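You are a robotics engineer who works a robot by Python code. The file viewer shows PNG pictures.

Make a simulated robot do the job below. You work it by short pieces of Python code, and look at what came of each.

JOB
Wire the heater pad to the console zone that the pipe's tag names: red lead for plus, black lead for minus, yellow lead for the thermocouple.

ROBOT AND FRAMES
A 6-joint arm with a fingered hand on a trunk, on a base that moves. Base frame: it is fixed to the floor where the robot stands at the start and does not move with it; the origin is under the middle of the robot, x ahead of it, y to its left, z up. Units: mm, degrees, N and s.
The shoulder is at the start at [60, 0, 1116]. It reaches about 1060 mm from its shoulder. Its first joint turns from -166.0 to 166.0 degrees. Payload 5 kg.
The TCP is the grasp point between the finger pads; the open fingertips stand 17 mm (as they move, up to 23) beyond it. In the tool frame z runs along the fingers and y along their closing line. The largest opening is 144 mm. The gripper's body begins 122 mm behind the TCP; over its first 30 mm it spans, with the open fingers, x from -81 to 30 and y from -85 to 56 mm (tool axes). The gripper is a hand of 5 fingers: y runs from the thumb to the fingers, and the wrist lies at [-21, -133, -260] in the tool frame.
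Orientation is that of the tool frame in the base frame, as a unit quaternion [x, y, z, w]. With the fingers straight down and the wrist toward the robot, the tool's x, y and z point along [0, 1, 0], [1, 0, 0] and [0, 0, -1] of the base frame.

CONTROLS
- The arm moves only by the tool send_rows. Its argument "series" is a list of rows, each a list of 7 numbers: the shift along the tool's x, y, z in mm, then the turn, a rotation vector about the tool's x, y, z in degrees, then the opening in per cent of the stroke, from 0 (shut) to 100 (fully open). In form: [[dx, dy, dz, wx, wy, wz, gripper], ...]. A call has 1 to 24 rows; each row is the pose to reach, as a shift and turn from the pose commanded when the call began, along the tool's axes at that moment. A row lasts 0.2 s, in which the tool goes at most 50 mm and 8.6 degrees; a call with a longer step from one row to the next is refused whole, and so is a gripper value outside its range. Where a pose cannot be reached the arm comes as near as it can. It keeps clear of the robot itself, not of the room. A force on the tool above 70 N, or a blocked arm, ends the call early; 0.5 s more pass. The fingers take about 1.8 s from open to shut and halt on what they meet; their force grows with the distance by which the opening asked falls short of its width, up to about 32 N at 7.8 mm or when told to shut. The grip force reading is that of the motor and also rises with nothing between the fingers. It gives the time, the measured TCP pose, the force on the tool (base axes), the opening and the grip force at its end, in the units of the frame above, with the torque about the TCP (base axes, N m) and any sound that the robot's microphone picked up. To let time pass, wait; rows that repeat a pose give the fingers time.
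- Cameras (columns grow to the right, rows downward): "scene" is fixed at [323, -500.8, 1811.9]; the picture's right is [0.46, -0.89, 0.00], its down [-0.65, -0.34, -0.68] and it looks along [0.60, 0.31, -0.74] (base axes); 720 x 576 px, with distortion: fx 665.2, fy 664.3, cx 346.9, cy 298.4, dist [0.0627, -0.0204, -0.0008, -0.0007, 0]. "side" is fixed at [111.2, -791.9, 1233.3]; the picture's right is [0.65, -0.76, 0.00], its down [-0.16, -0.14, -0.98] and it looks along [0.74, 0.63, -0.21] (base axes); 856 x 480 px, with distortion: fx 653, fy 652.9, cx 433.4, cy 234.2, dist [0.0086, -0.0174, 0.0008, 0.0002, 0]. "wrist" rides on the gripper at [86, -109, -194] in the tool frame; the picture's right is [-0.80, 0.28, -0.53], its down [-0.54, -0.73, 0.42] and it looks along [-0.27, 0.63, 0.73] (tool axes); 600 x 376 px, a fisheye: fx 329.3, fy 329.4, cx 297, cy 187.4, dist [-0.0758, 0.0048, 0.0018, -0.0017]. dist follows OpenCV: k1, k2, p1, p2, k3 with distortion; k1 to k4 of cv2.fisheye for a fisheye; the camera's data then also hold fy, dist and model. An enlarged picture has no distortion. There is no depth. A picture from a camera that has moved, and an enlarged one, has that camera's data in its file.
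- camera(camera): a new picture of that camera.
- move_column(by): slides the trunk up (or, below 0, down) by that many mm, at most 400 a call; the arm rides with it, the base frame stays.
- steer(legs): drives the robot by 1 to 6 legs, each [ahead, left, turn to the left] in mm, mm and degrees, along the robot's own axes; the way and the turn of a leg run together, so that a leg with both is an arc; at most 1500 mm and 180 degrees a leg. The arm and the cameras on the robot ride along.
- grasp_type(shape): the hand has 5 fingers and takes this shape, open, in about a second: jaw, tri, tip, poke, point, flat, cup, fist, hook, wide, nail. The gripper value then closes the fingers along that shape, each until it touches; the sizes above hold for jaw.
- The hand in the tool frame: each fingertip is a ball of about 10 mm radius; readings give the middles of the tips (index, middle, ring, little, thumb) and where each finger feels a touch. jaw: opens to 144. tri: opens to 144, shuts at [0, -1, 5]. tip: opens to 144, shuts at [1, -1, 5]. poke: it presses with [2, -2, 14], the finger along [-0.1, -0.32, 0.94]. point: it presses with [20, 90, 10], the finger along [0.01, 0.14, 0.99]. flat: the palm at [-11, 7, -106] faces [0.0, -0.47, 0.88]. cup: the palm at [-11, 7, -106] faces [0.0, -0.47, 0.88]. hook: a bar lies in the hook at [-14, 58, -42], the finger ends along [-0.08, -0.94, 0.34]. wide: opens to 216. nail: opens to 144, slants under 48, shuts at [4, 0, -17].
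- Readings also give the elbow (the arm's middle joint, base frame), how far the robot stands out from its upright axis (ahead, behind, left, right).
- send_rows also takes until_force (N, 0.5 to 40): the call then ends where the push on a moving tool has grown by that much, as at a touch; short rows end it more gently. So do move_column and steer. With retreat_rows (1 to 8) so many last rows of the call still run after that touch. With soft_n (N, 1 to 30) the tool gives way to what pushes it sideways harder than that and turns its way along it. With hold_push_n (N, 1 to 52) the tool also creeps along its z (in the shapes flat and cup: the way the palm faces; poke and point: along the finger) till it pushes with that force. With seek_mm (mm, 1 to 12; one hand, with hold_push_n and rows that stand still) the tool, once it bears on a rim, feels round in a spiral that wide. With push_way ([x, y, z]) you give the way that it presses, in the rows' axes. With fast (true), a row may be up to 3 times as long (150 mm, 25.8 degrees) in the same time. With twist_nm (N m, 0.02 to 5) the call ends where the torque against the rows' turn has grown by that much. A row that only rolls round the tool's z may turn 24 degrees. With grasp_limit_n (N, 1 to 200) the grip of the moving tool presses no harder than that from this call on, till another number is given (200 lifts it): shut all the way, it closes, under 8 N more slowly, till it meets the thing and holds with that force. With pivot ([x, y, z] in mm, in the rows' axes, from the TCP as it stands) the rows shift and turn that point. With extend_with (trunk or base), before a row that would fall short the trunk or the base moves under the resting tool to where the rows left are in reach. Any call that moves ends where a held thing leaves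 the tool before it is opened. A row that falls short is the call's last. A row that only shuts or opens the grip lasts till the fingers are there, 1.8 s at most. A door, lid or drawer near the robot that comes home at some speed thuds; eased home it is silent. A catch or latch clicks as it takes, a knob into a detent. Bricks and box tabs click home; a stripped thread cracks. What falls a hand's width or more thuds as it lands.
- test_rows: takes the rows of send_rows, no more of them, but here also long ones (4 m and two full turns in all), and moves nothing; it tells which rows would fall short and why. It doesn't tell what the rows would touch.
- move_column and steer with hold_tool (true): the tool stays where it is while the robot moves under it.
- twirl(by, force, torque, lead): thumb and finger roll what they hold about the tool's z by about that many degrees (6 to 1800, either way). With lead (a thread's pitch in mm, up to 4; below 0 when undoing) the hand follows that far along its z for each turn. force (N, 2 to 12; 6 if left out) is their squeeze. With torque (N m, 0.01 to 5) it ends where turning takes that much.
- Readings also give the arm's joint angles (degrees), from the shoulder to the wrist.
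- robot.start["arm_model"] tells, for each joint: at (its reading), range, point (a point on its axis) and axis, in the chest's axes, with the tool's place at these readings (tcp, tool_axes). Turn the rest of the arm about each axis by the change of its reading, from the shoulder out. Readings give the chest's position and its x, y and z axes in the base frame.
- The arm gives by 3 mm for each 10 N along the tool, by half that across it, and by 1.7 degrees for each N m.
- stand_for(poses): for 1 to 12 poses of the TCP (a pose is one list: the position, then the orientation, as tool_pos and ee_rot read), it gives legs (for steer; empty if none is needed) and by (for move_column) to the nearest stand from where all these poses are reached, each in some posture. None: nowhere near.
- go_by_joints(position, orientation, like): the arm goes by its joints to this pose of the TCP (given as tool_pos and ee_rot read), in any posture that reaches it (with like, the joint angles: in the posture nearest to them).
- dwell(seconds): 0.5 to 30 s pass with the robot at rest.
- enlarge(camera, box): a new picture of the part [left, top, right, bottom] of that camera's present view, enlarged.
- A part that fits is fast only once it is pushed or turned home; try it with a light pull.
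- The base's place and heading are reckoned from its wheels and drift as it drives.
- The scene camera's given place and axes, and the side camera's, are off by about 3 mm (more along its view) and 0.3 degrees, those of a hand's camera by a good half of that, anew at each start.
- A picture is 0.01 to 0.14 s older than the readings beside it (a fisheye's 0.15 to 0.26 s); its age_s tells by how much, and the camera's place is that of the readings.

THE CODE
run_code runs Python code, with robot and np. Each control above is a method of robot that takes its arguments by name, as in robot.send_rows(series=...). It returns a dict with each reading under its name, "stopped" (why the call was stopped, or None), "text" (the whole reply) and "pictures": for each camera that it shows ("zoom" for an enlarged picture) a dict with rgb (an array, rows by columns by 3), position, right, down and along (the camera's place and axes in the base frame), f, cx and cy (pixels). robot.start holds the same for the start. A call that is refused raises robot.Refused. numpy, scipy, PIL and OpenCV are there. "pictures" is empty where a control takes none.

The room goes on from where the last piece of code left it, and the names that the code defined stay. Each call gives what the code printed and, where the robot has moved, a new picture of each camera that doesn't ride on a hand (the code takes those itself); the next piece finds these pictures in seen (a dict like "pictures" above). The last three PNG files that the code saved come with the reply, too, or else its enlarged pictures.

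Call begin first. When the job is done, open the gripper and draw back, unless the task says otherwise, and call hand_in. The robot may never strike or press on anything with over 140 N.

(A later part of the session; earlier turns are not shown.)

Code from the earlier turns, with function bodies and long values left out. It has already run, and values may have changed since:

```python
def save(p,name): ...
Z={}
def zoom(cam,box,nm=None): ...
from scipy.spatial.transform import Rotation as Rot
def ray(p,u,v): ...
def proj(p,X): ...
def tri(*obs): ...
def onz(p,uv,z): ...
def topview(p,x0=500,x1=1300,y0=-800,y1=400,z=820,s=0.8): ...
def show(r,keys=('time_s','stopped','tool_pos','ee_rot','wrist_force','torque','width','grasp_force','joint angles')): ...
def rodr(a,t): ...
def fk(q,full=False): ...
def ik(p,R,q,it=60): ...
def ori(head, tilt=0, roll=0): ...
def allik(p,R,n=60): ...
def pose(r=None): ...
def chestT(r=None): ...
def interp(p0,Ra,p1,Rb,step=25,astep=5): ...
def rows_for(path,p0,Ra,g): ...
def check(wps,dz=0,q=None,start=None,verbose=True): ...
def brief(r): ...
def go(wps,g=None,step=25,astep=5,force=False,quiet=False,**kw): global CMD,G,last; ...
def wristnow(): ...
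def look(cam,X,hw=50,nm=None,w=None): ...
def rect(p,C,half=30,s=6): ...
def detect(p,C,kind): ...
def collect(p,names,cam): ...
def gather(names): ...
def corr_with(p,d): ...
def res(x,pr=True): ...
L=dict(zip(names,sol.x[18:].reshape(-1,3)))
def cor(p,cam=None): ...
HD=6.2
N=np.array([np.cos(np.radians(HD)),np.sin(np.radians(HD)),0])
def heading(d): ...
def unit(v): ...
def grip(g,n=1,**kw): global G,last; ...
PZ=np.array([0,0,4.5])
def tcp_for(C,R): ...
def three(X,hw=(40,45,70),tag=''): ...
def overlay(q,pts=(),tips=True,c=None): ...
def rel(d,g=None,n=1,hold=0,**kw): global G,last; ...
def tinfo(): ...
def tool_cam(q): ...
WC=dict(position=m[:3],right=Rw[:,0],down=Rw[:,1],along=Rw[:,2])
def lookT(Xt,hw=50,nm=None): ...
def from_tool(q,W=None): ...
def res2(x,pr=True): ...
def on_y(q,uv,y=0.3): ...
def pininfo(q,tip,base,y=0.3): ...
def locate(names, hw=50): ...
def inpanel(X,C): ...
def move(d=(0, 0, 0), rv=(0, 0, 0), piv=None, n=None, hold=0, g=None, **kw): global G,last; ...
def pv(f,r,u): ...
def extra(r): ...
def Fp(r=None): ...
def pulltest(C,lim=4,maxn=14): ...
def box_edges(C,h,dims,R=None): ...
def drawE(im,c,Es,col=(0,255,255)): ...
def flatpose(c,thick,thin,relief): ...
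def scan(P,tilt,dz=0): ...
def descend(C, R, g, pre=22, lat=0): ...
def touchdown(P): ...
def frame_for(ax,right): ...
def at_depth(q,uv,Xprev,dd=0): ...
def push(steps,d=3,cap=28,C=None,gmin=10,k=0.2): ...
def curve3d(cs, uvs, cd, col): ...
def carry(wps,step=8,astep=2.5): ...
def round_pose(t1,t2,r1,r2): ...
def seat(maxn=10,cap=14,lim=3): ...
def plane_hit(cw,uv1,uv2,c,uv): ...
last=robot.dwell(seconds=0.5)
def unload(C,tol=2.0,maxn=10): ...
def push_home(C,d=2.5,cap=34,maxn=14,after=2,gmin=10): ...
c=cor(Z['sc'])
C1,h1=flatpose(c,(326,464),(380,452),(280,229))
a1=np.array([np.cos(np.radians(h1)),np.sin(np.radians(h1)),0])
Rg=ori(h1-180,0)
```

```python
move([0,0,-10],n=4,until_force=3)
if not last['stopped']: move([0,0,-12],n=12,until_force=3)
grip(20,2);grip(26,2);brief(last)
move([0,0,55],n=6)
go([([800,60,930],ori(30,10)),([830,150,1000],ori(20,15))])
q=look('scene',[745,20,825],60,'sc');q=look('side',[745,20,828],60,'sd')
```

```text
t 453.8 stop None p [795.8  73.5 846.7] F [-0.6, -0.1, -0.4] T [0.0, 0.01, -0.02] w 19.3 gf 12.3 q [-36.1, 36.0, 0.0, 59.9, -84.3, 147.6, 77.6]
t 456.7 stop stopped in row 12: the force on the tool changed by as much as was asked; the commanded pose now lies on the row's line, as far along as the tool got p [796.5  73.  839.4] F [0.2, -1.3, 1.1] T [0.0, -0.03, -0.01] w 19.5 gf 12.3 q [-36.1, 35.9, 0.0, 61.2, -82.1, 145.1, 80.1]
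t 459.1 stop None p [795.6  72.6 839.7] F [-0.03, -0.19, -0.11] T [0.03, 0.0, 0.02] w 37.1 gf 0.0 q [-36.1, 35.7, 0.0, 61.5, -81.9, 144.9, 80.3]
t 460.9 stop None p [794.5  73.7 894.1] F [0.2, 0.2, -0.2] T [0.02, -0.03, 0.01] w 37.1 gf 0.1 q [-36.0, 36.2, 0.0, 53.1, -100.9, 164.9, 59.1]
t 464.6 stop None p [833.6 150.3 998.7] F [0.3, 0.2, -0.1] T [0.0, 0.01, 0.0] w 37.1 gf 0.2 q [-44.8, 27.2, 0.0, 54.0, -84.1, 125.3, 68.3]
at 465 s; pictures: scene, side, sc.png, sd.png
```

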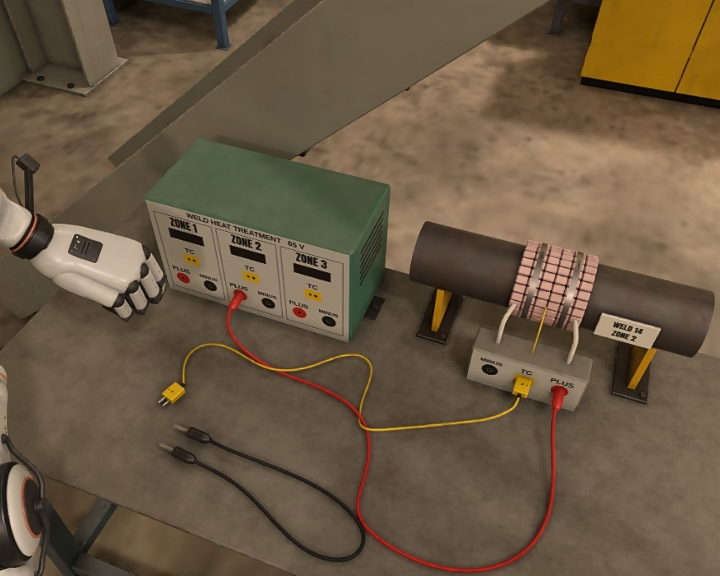

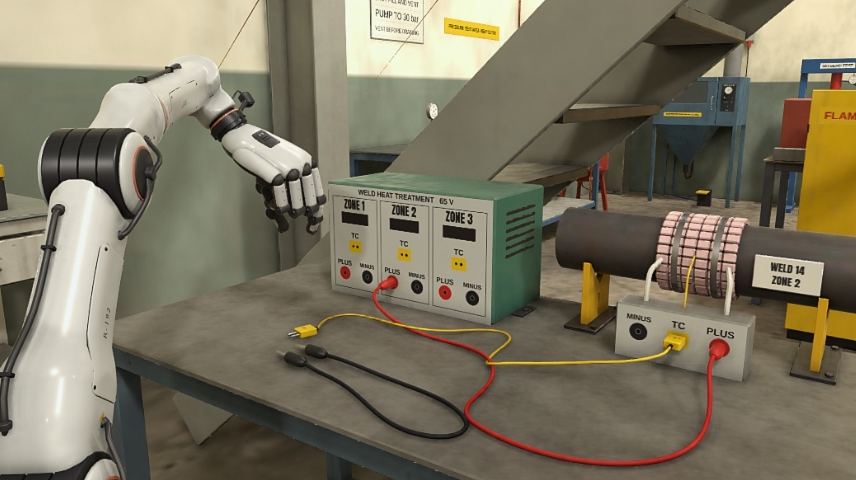

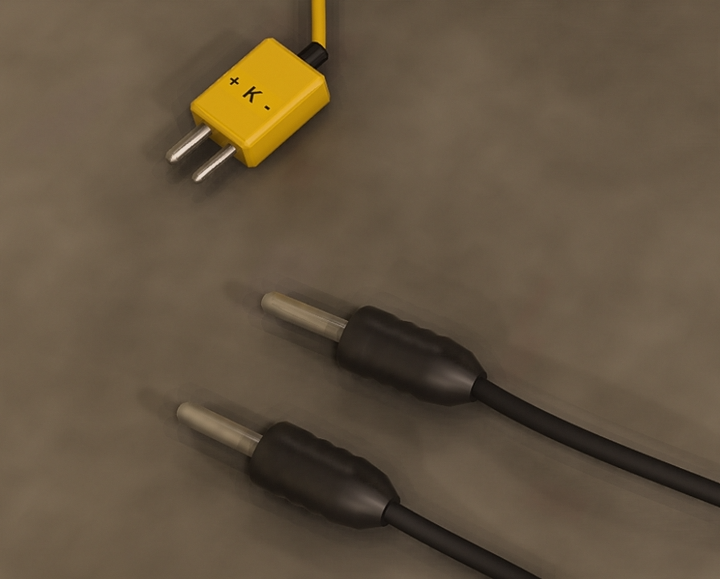

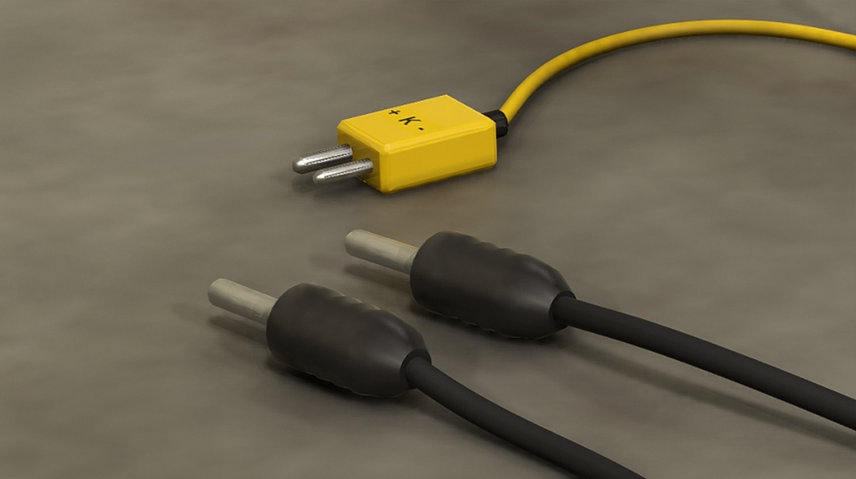

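```python
cs,cd=cor(Z['sc']),cor(Z['sd'])
k2t,k2r,k2a=round_pose((268,302),(351,243),(479,388),(564,309))
k1t,k1r,k1a=round_pose((183,411),(215,293),(392,512),(416,370))
C1,h1=flatpose(cs,(175,156),(199,176),(318,53));print(C1,h1)
Rg=ori(heading(k2a),31);Cg=k2t-k2a*47
wp=[([790,40,950],ori(60,15)),(Cg+[0,0,90],Rg),(Cg,Rg),(k1t-k1a*42+[0,0,25],Rg)];check(wp)
go(wp[:2],g=20)
P=descend(Cg,Rg,20,lat=3)
touchdown(P)
q=lookT([15,0,15],65,'wa');q=look('side',[720,-10,835],55,'sd')
```

```text
[732.16  32.94 826.94] [0.46 0.46] [737.04 -36.29 827.78] [0.13 0.13] 94.03383342244719 69.40144772114995
[693.24  32.19 826.99] [0.42 0.42] [694.61 -37.49 827.52] [0.39 0.39] 91.1260622100442 69.69805393529421
pins [760.89  88.57 823.65] [758.62  78.09 823.65] 10.723087105087036 len 50.856020082614826 heading 169.40540995180234 thick on right: True
[789.24  77.81 823.65] 169.40540995180234
   [790.  40. 950.] [-30.36  -7.6    0.   104.36 -48.23  65.    58.94] smin 69 maxstep 8 True
   [735.46 -13.94 916.94] [  0.24 -18.4    0.   123.47  28.51  50.53 -30.08] smin 69 maxstep 12 True
   [735.46 -13.94 826.94] [  0.21 -13.79   0.   132.65  44.49  39.58 -43.43] smin 69 maxstep 4 True
   [694.06  -9.8  851.99] [ -0.55 -22.91   0.   136.3   37.29  42.96 -36.26] smin 69 maxstep 3 True
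t 468.8 stop None p [733.2 -10.6 917.4] F [-0.1, -1.1, 0.4] T [0.03, 0.01, 0.01] w 25.9 gf 0.0 q [-0.5, -18.8, 0.0, 123.6, 28.1, 50.0, -28.8]
t 469.5 stop None p [739.9 -16.8 892.9] F [0.7, -0.2, -0.1] T [0.05, -0.01, -0.02] w 25.9 gf 0.1 q [0.7, -17.1, 0.0, 125.5, 32.1, 47.8, -33.2]
t 472.4 stop None p [738.7 -17.8 842.4] F [-0.3, 0.7, -0.5] T [-0.01, 0.01, -0.05] w 25.9 gf 0.1 q [0.7, -14.5, 0.0, 130.9, 41.2, 41.6, -40.8]
t 474.2 stop stopped in row 7: the force on the tool changed by as much as was asked; the commanded pose now lies on the row's line, as far along as the tool got p [737.6 -17.6 837.6] F [0.5, 0.3, -0.1] T [0.01, 0.01, -0.01] w 31.2 gf 0.1 q [0.6, -14.5, 0.0, 131.3, 41.8, 41.1, -41.3]
z 837.6 expected 834.1572528531594
tips [0.2, 24.2, 5.2] [-0.4, -26.7, 3.8] touch None
at 474 s; pictures: scene, side, wa.png, sd.png
```

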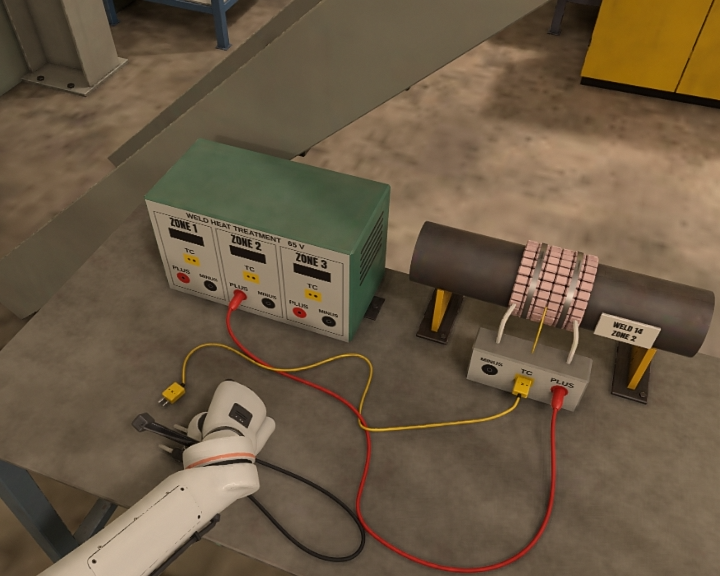

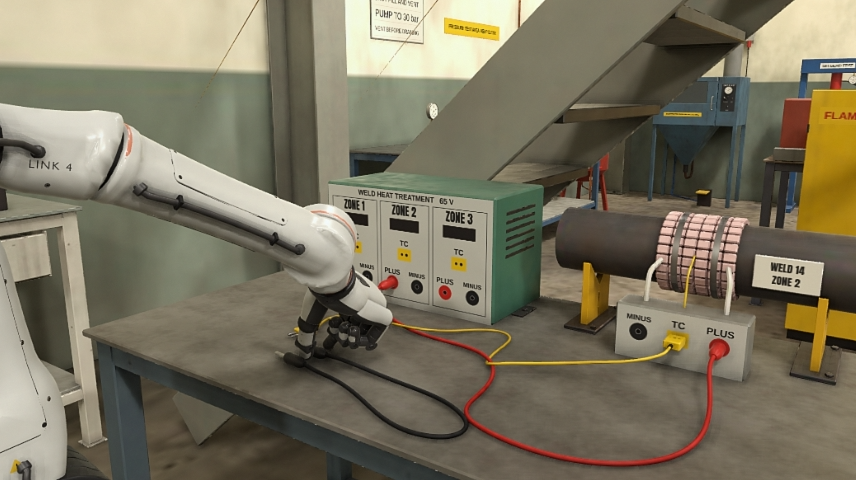

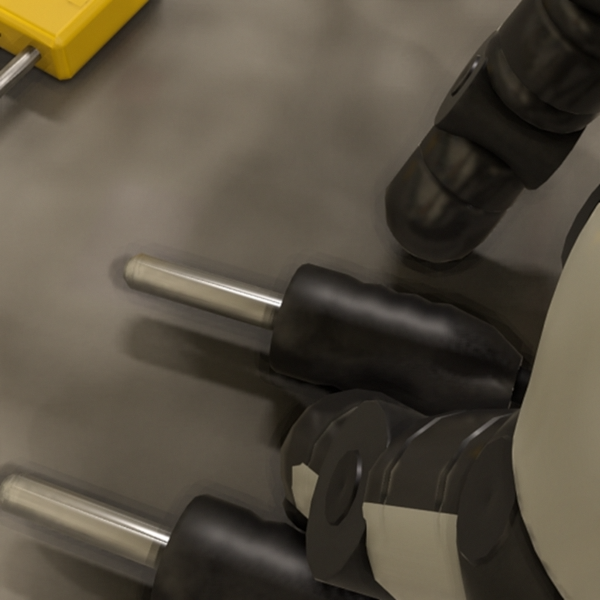

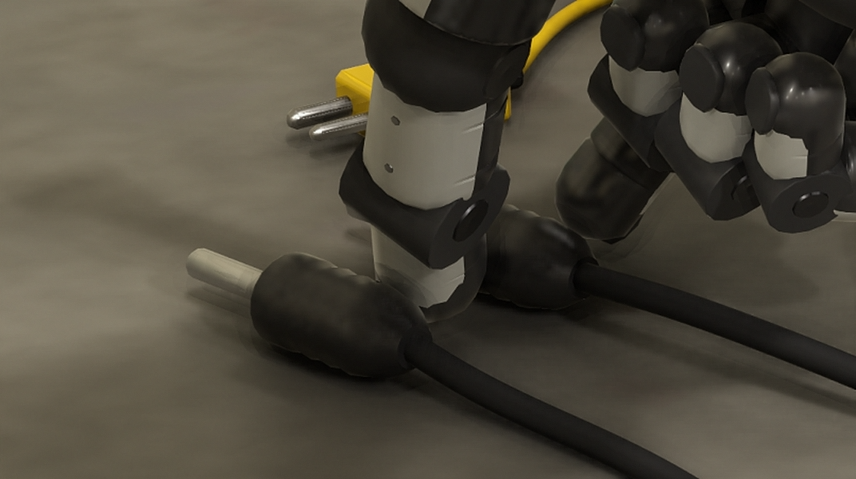

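```python
move(-Rg[:,1]*1+[0,0,-1.8],n=2,hold=1);tinfo()
grip(0,4,grasp_limit_n=7);brief(last);tinfo()
move([0,0,27],n=4);tinfo()
q=lookT([15,-15,25],75,'wa');q=look('side',[715,-10,840],50,'sd')
```

```text
t 475.4 stop None p [736.5 -17.3 836.8] F [0.5, -0.6, 1.9] T [0.01, 0.04, 0.01] w 32.2 gf 0.1 q [0.6, -14.5, 0.0, 131.4, 42.0, 41.0, -41.4]
tips [0.2, 24.2, 5.2] [-0.6, -26.5, 2.8] touch [None, None, None, None, [-6.9, -28.8, 15.0]]
t 476.9 stop None p [735.2 -16.4 837.6] F [-0.75, -0.31, 3.06] T [-0.01, 0.1, -0.02] w 12.5 gf 7.0 q [0.7, -14.2, 0.0, 131.2, 41.7, 41.8, -41.9]
tips [0.6, 13.8, 6.2] [1.1, -19.1, 4.1] touch [[-0.5, 7.3, 7.5], None, None, None, [-2.8, -15.1, 9.6]]
t 478.0 stop None p [735.1 -18.6 863.6] F [0.3, -0.2, -0.4] T [0.07, -0.01, 0.0] w 11.7 gf 3.1 q [0.8, -16.0, 0.0, 128.8, 36.8, 44.7, -37.6]
tips [0.9, 14.8, 6.0] [0.8, -20.0, 5.3] touch [[-0.4, 7.3, 7.7], None, None, None, [-1.5, -11.5, 8.7]]
at 478 s; pictures: scene, side, wa.png, sd.png
```

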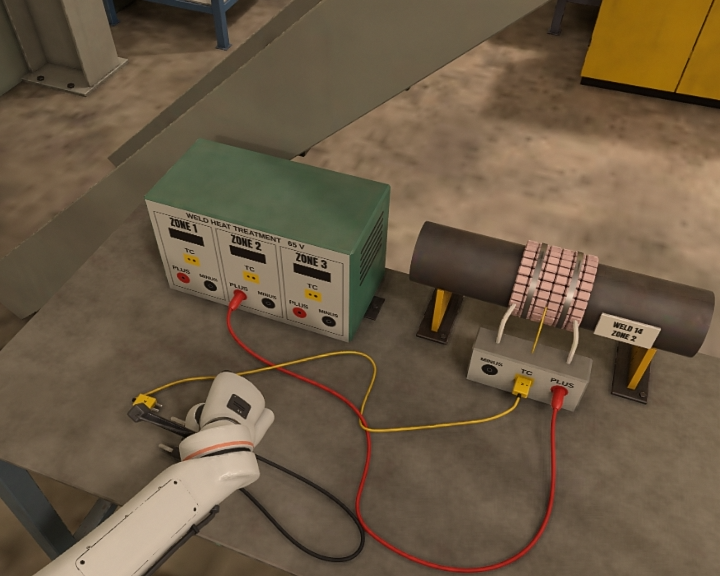

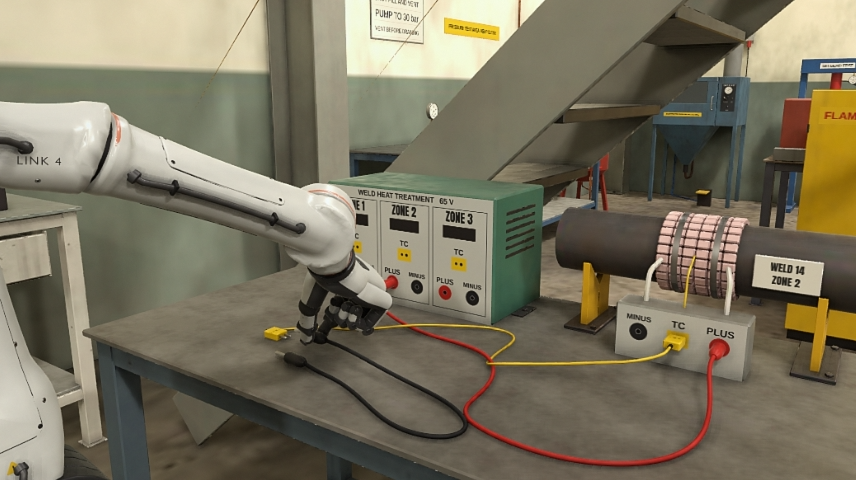

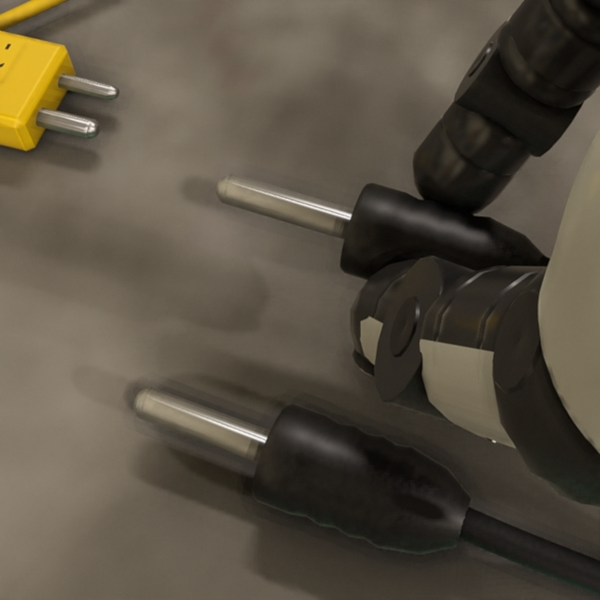

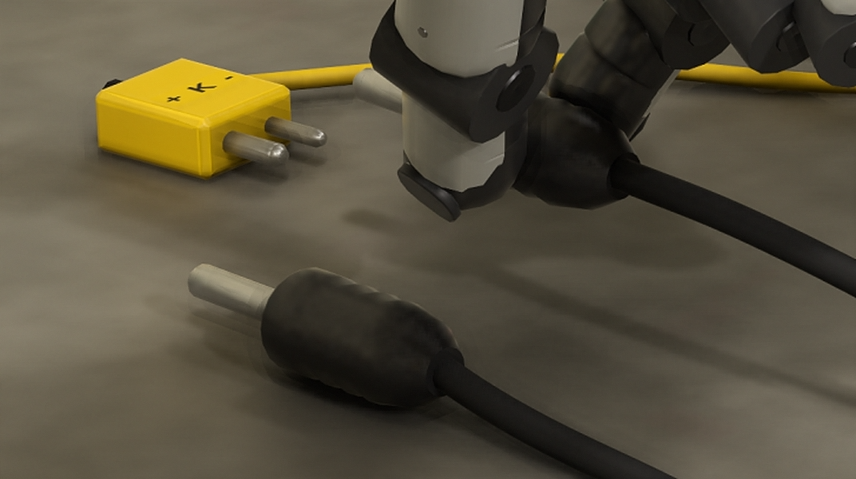

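```python
cd=cor(Z['sd']);qw=Z['wa'];cw=from_tool(qw)
t_=onz(cd,(197,281),827.3);r_=onz(cd,(447,371),827.6);print('k1 by side',t_,r_,'before',k1t,k1r)
# in-hand and k1 both in the wrist picture (arm frame)
tw,rw=onz(cw,(143,401),829),onz(cw,(466,524),829.3);print('k1 by wrist',tw,rw)
look('scene',[750,100,825],50,'o1');look('side',[750,100,825],50,'o2')
Ped=k1t-k1a*42
p,R=pose();tc=np.array([last['touch'][0],last['touch'][4]]).mean(0);pin_=p+R@tc
d=Ped-(Cg+Rg[:,1]*0.3);d[2]=0;print(d,Ped-pin_)
move(d,n=6);tinfo()
if not last['stopped']:
    move([0,0,-10],n=10,until_force=2.5);tinfo()
q=look('side',[695,-10,840],50,'sd')
```

```text
k1 by side [691.17  32.01 827.3 ] [694.59 -36.72 827.6 ] before [693.24  32.19 826.99] [694.61 -37.49 827.52]
k1 by wrist [689.63  33.11 829.  ] [691.42 -36.69 829.3 ]
[-41.7    4.12   0.  ] [-38.69   5.55 -29.09]
t 479.6 stop None p [692.8 -12.7 864.9] F [-0.4, -0.5, -0.3] T [-0.01, -0.02, -0.03] w 11.7 gf 3.6 q [0.0, -23.5, 0.0, 134.6, 34.9, 45.4, -35.2]
tips [0.9, 14.8, 6.0] [0.5, -19.5, 4.8] touch [[0.3, 7.1, 8.7], None, None, None, [-1.6, -10.7, 9.0]]
t 482.0 stop stopped in row 10: the force on the tool changed by as much as was asked; the commanded pose now lies on the row's line, as far along as the tool got p [694.9 -12.9 856.1] F [-0.9, -0.4, 0.3] T [0.0, -0.01, 0.04] w 12.1 gf 3.4 q [0.1, -22.9, 0.0, 135.4, 36.4, 44.5, -36.6]
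tips [0.9, 14.8, 6.0] [1.9, -20.8, 5.4] touch [[0.5, 6.4, 7.9], None, None, None, [-0.2, -10.7, 7.3]]
at 482 s; pictures: scene, side, o1.png, o2.png, sd.png
```

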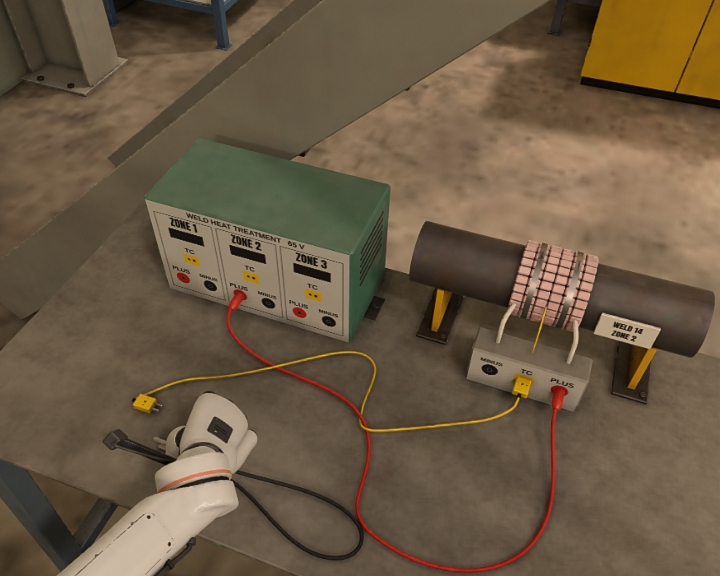

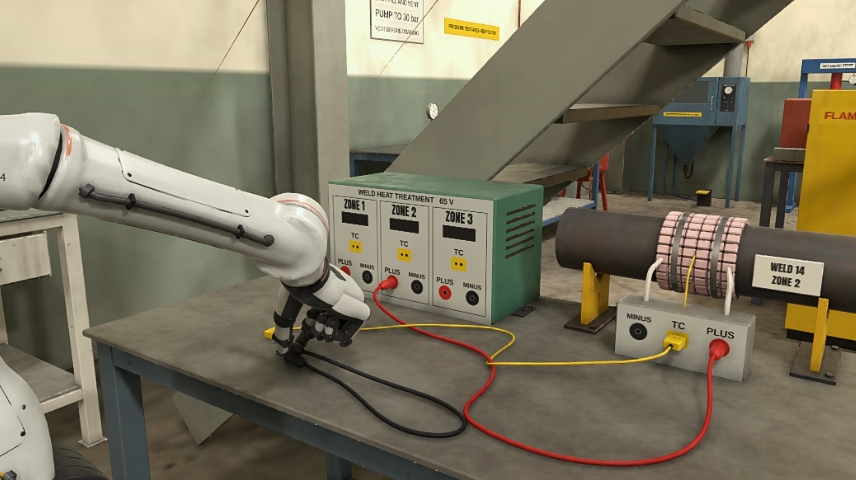

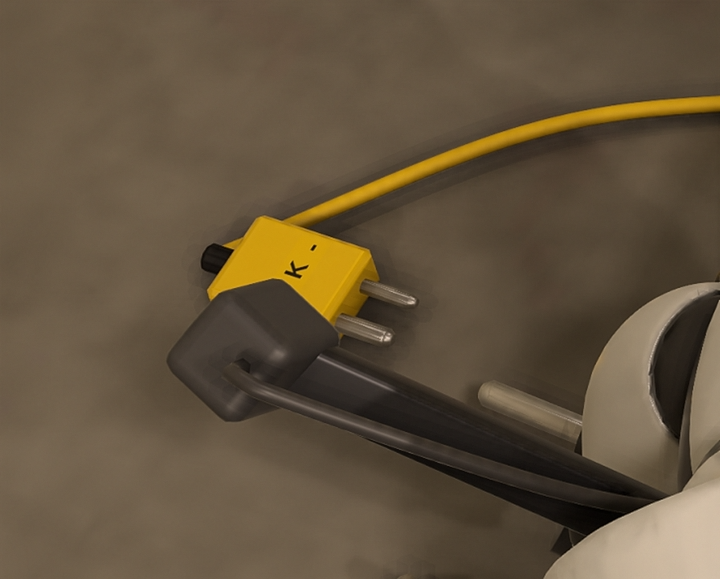

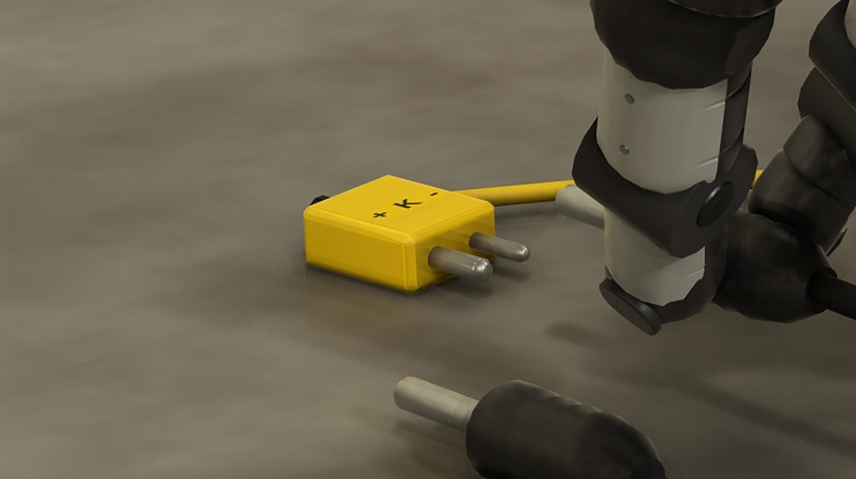

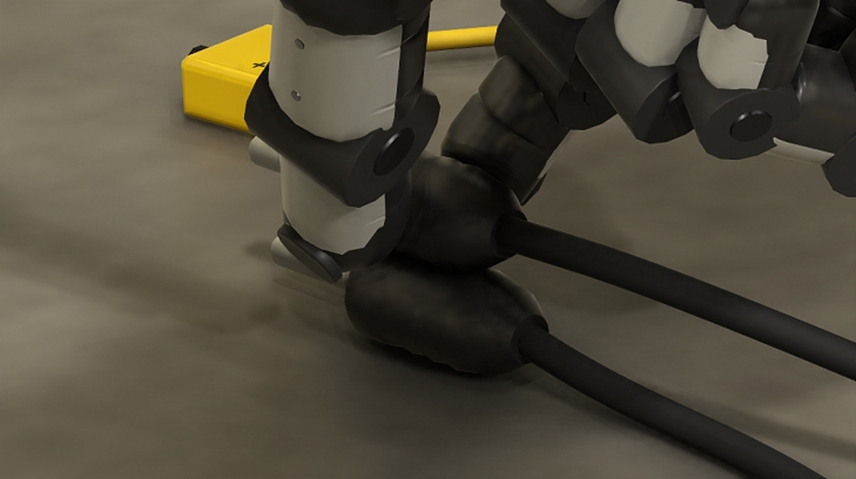

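```python
seat(8)
tinfo()
q=look('side',[695,-10,840],50,'sd')
```

```text
dz 0.0 F [-0.04, -0.05, 0.74] gf 2.8 sep 35.6 centre above contact [2.9, 2.9] None
dz -0.5 F [0.27, 0.05, 3.2] gf 3.1 sep 34.4 centre above contact [0.5, 4.0] None
dz 0.0 F [-0.6, 0.49, 5.13] gf 3.2 sep 35.2 centre above contact [1.0, 2.4] None
dz -0.5 F [-0.72, -0.44, 6.99] gf 3.1 sep 35.2 centre above contact [-0.0, 1.0] None
dz -5.6 F [-0.48, 0.16, 2.09] gf 3.3 sep 34.2 centre above contact [-0.2, 1.9] None
dz -6.4 F [0.28, 0.33, 3.37] gf 3.3 sep 34.2 centre above contact [0.2, 2.1] None
dz -9.3 F [0.14, -0.64, 2.81] gf 3.2 sep 34.1 centre above contact [-1.6, -0.7] None
tips [0.9, 14.8, 6.0] [1.3, -19.3, 4.4] touch [[2.3, 8.4, 5.0], None, None, None, [2.4, -11.1, 4.2]]
at 489 s; pictures: scene, side, sd.png
```

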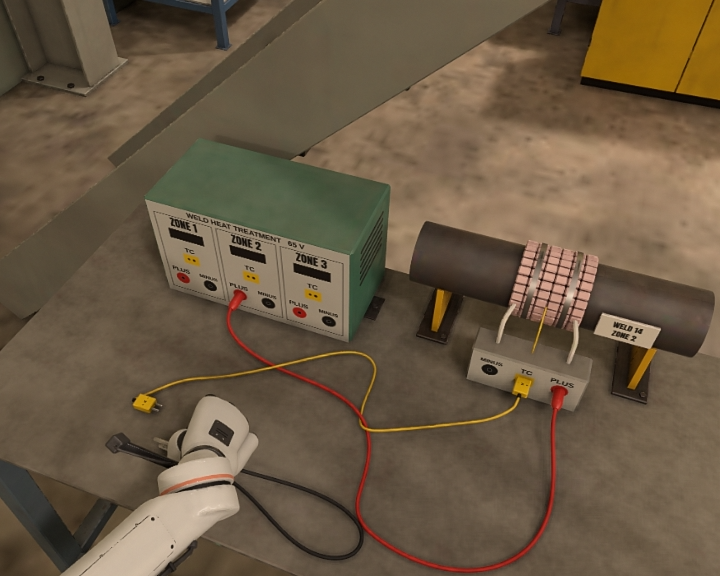

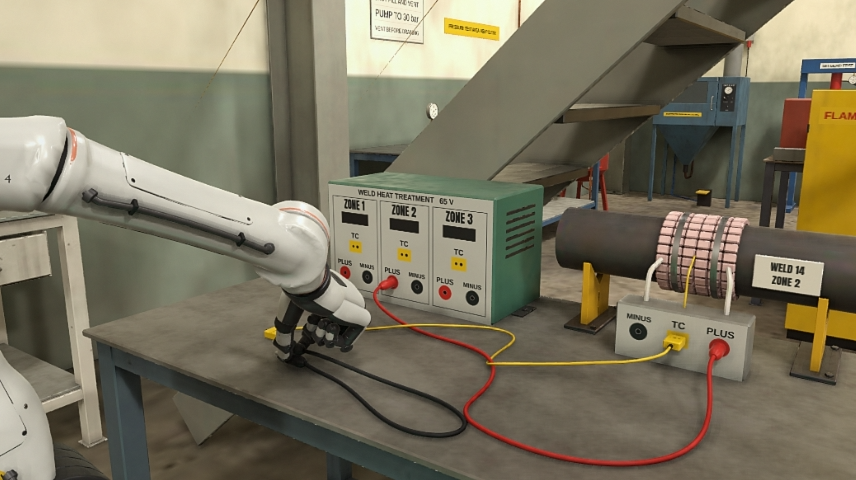

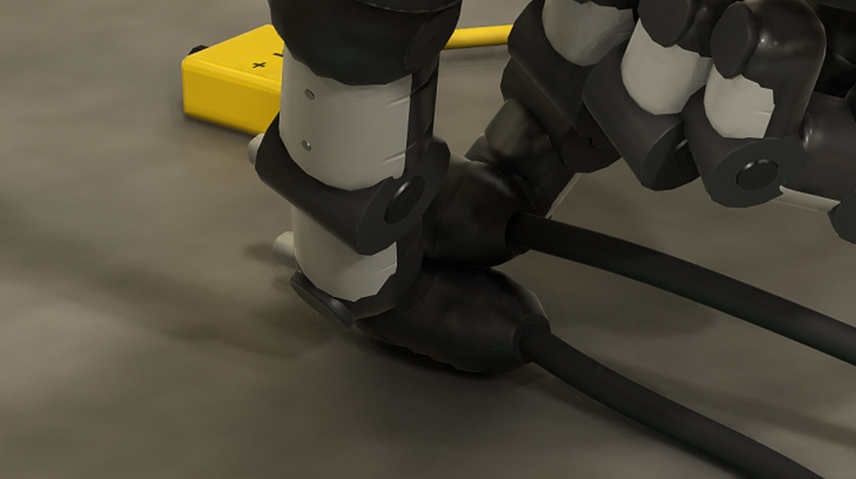

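```python
grip(0,5,grasp_limit_n=200);brief(last);tinfo()
move([0,0,30],n=5,hold=1);tinfo()
ok=carry([([760,-30,915],ori(80,31)),([850,-100,930],ori(58,31)),([920,-220,925],ori(32,31))],step=14,astep=3)
q=lookT([15,0,15],50,'wa')
```

```text
t 489.8 stop None p [695.9 -12.3 846.8] F [0.0, -0.26, 1.1] T [-0.01, 0.0, 0.04] w 12.0 gf 14.9 q [0.1, -22.2, 0.0, 136.4, 38.6, 43.2, -38.3]
tips [1.2, 14.0, 5.9] [1.5, -18.3, 4.5] touch [[1.8, 7.4, 3.7], None, None, None, [2.2, -9.6, 3.2]]
t 491.2 stop None p [694.9 -13.6 875.7] F [-0.3, 0.2, -0.9] T [0.02, 0.01, 0.01] w 12.0 gf 14.1 q [0.2, -24.0, 0.0, 133.5, 33.3, 46.8, -33.9]
tips [1.2, 14.0, 5.9] [1.5, -18.3, 4.5] touch [[1.8, 8.0, 4.1], None, None, None, [1.9, -9.6, 2.0]]
t 492.8 stop None p [758.8 -30.5 916.7] F [-0.7, -0.7, 0.9] T [-0.02, -0.01, 0.05] w 12.8 gf 14.1 q [-3.0, -20.4, 0.0, 124.9, 18.5, 39.6, -4.9]
tips [1.2, 14.0, 5.9] [1.5, -18.3, 4.5] touch [[1.9, 8.3, 4.0], None, None, None, [2.3, -9.8, 1.9]]
t 495.1 stop None p [850.4 -98.1 926.7] F [0.0, 0.3, 0.0] T [-0.02, -0.02, 0.0] w 12.3 gf 14.7 q [-2.8, -11.2, 0.0, 115.3, -9.0, 34.0, 36.8]
tips [2.3, 13.8, 5.7] [1.8, -18.0, 4.1] touch [[3.7, 8.1, 4.7], None, None, None, [2.5, -10.0, 2.6]]
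t 497.9 stop None p [ 920.3 -222.1  926.1] F [0.0, 0.3, -0.4] T [0.01, -0.03, -0.02] w 12.4 gf 14.1 q [1.9, -1.1, 0.0, 105.4, -38.7, 39.8, 74.1]
tips [1.3, 14.6, 6.2] [1.8, -18.0, 4.1] touch [[2.5, 8.5, 4.6], None, None, None, [3.1, -10.3, 2.7]]
at 498 s; pictures: scene, side, wa.png
```

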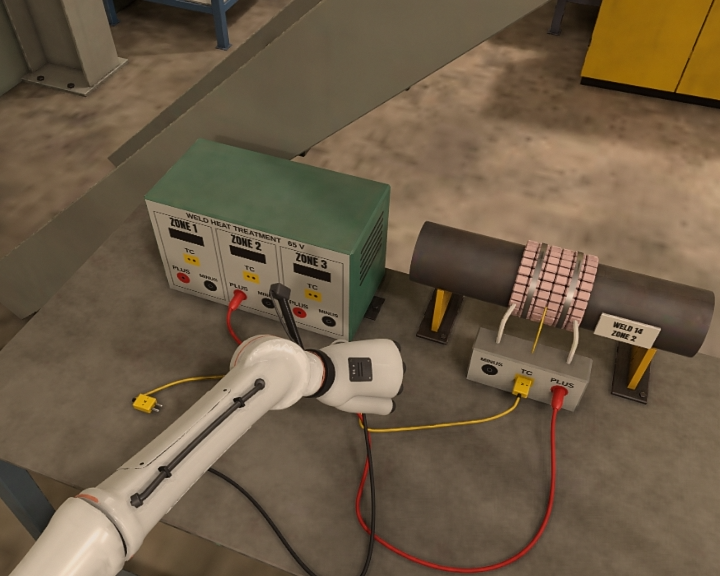

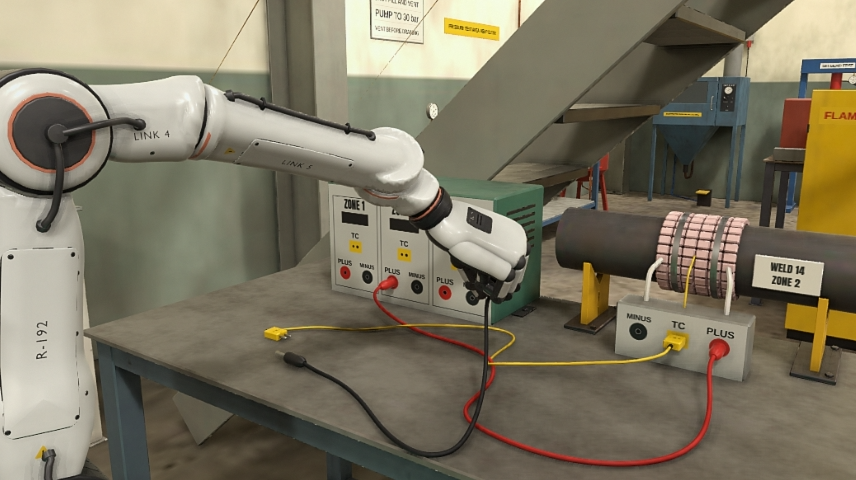

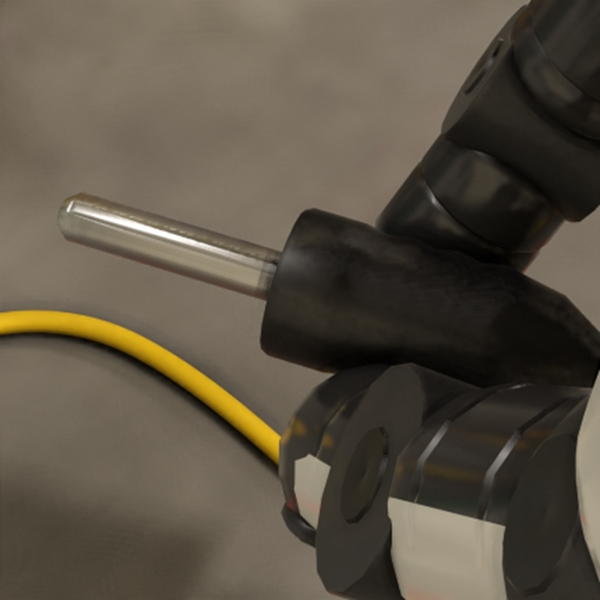

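```python
print(pose())
```

```text
(array([ 920.3, -222.1,  926.1]), array([[ 0.73,  0.53,  0.44],
       [ 0.45, -0.85,  0.27],
       [ 0.51,  0.  , -0.86]]))
at 498 s; pictures: none, as the robot has not moved
```

```python
from PIL import Image
for c in ['scene','side','wrist']:
    Image.fromarray(robot.camera(camera=c)['pictures'][c]['rgb']).save(c+'_now.png')
print(WC, PZ)
```

```text
{'position': array([  84.26, -112.12, -189.37]), 'right': array([-0.8 ,  0.28, -0.53]), 'down': array([-0.54, -0.72,  0.43]), 'along': array([-0.27,  0.63,  0.73])} [0.  0.  4.5]
at 498 s; pictures: scene_now.png, side_now.png, wrist_now.png
```

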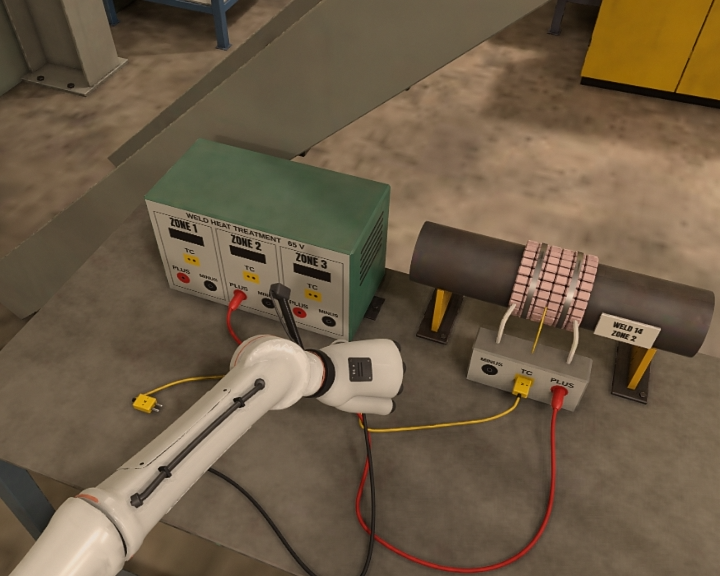

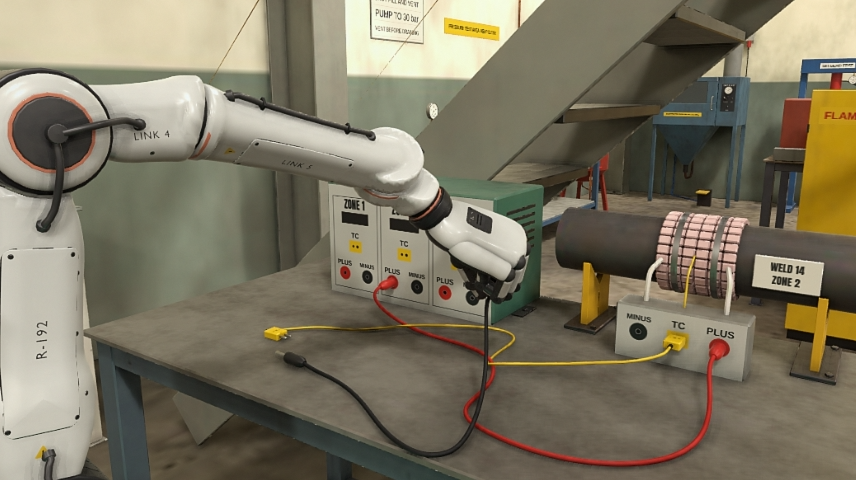

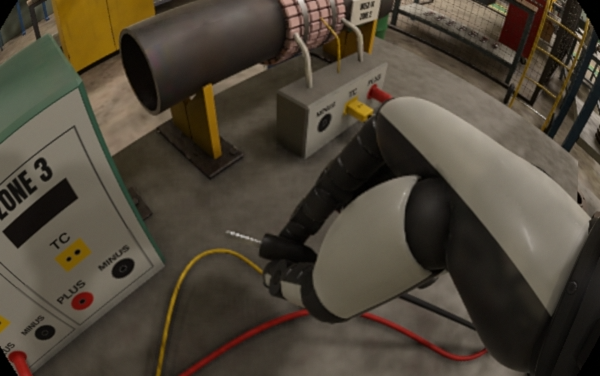

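```python
Ppre=L['pM']-N*90+[0,0,12]
wps=[((960,-330,915),ori(16,31)),(Ppre,ori(HD,31))]
print(check(wps))
carry(wps)
qs=three(L['pM']-N*35,hw=(50,55,80))
```

```text
[ 960. -330.  915.] [  7.82   8.79   0.    95.61 -48.91  45.95  86.01] smin 74 maxstep 3 True
   [ 976.79 -413.68  874.78] [ 12.94  16.96   0.    90.77 -54.45  46.32  94.65] smin 74 maxstep 2 True
(True, np.float64(74.37915107828911), array([ 12.94,  16.96,   0.  ,  90.77, -54.45,  46.32,  94.65]))
t 501.6 stop None p [ 959.8 -330.5  915.2] F [-0.9, -0.3, -0.5] T [0.01, 0.06, -0.01] w 12.4 gf 14.6 q [7.9, 8.7, 0.0, 95.8, -48.9, 45.5, 86.1]
tips [1.3, 14.6, 6.2] [1.8, -18.0, 4.1] touch [[2.7, 8.0, 3.7], None, None, None, [3.0, -10.1, 1.7]]
t 504.4 stop None p [ 978.4 -412.4  874.8] F [-0.1, -0.4, -1.0] T [-0.02, 0.0, -0.05] w 12.4 gf 14.1 q [12.8, 17.2, 0.0, 90.5, -54.3, 46.6, 94.5]
tips [1.3, 14.6, 6.2] [1.8, -18.0, 4.1] touch [[2.6, 8.4, 3.2], None, None, None, [3.2, -9.9, 2.5]]
at 504 s; pictures: scene, side, sc.png, sd.png, wr.png
```

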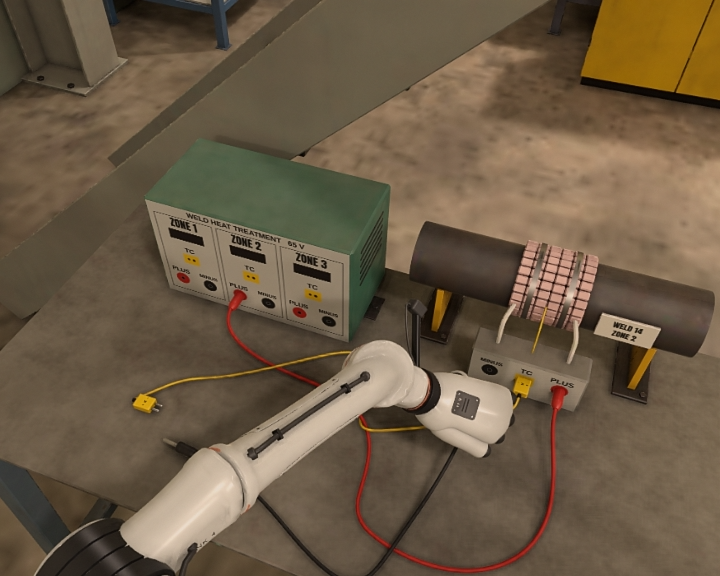

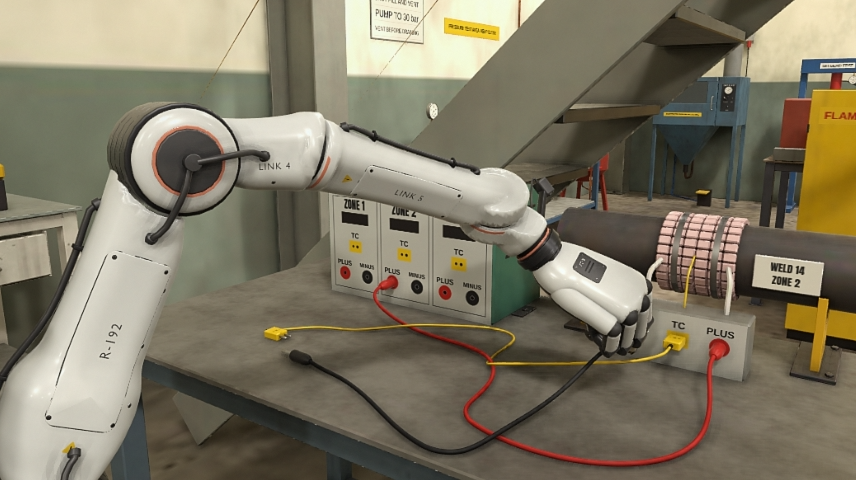

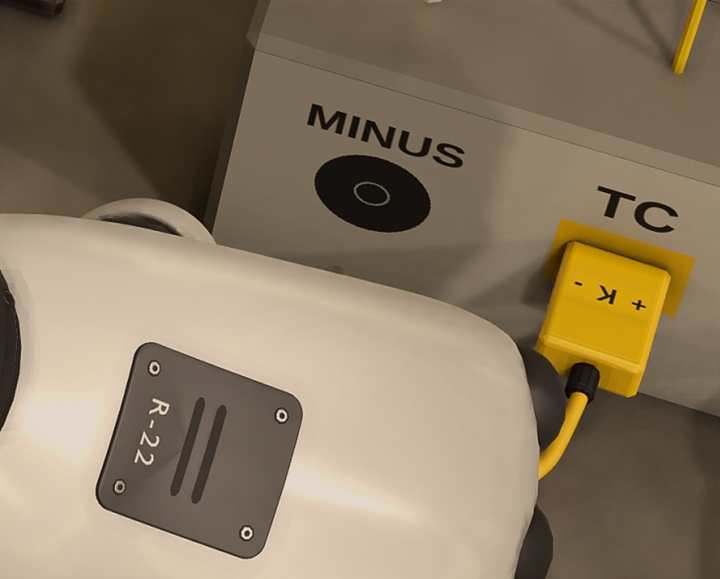

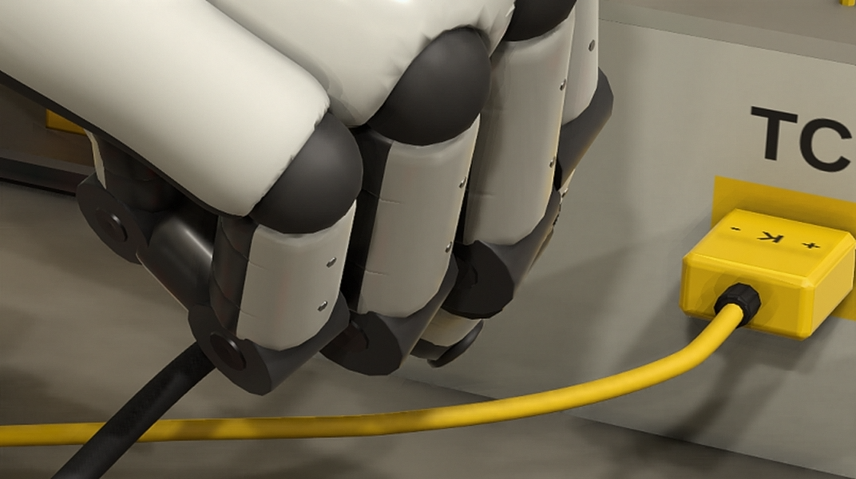

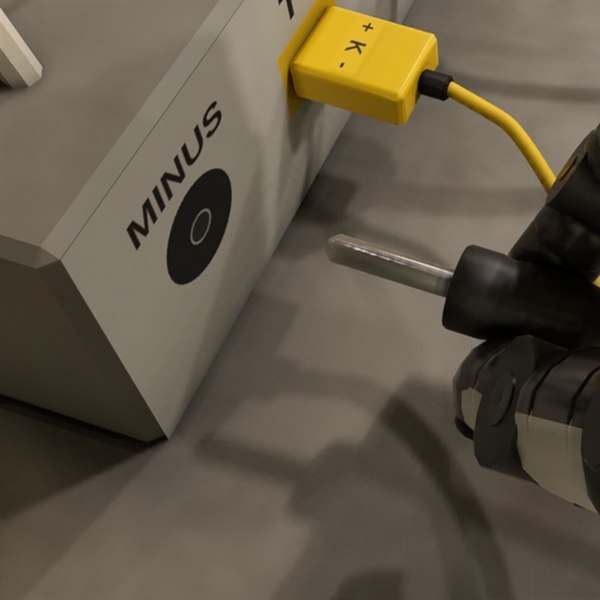

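```python
q=Z['wr'];print(q['rgb'].shape)
a,b=pininfo(q,(328,246),(451,282),-2)
X,e=tri((cor(Z['sc']),(336,267)),(from_tool(q),(331,244)));p,R=pose();print(X,e,R.T@(X-p),inpanel(X,L['pM']))
pt,Rt=locate(['pM','pT']);print(inpanel(pt+Rt@a,L['pM']))
q2=lookT([25,-2,15],45,'pin')
```

```text
(600, 600, 3)
tip [45.86 -2.   25.44] base [21.14 -2.   10.97] len 28.6 pitch in tool 30.3 axis z at x=0: -1.4
[1029.78 -405.2   877.46] [0.26 0.26] [45.91 -1.69 24.26] [-36.4   -2.71  14.68]
skip pT None
locate dp [ 0.08  0.12 -0.01] [('pM', np.float64(0.0))]
[-35.75  -3.16  13.68]
at 504 s; pictures: pin.png
```

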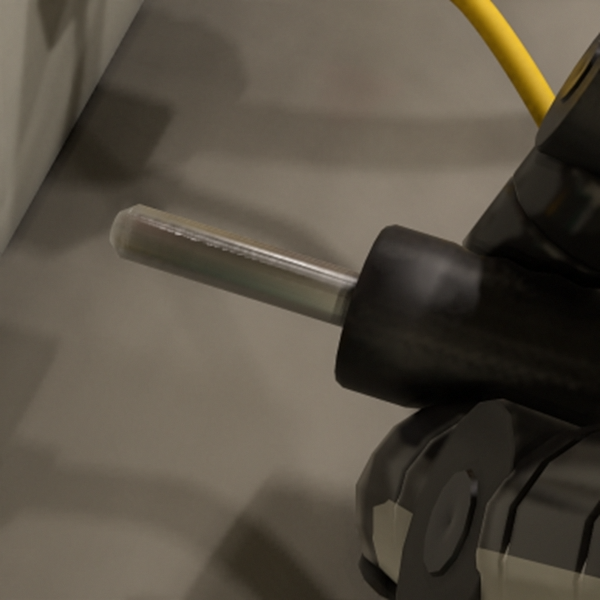

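```python
a,b=pininfo(Z['pin'],(113,229),(352,302),-1.9)
TIP=a.copy();ax=unit(a-np.array([2.9,-0.9,0.3]));print(ax,np.degrees(np.arctan2(ax[2],ax[0])))
Rg=frame_for(ax,np.array([0,1.,0]));print(Rg)
def align_to(C,f,Rg,TIP,pt,Rt,dz=0,**kw):
    rv=Rot.from_matrix(Rg@Rt.T).as_rotvec(degrees=True);d=C+pv(f,0,dz)-(pt+Rt@TIP);print('d',d,'rv',rv)
    return move(d,rv,piv=TIP,hold=2,**kw)
pt,Rt=locate(['pM'])
align_to(L['pM'],-12,Rg,TIP,pt,Rt,until_force=4);tinfo()
pt,Rt=locate(['pM']);print(inpanel(pt+Rt@TIP,L['pM']),Rt@ax-N)
qs=three(L['pM']-N*30,hw=(45,55,60))
```

```text
tip [45.92 -1.9  26.26] base [20.61 -1.9  12.22] len 28.9 pitch in tool 29.0 axis z at x=0: 0.8
[ 0.86 -0.02  0.52] 31.103965380971314
[[ 0.85  0.09  0.51]
 [ 0.08 -1.    0.05]
 [ 0.52  0.   -0.86]]
locate dp [ 0.08  0.12 -0.01] [('pM', np.float64(0.0))]
d [ 23.47  -0.53 -13.01] rv [-0.18 -0.29 -1.09]
t 506.9 stop None p [1000.6 -410.6  861.6] F [-0.08, -0.03, -0.52] T [0.0, -0.03, -0.06] w 12.4 gf 14.1 q [11.9, 21.1, 0.0, 87.0, -56.4, 47.4, 97.4]
tips [1.3, 14.6, 6.2] [1.8, -18.0, 4.1] touch [[2.6, 8.3, 3.0], None, None, None, [2.7, -9.9, 1.2]]
locate dp [ 0.1  -1.51  0.79] [('pM', np.float64(0.01))]
[-13.15   0.16   0.99] [-0.  0.  0.]
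at 507 s; pictures: scene, side, sc.png, sd.png, wr.png
```

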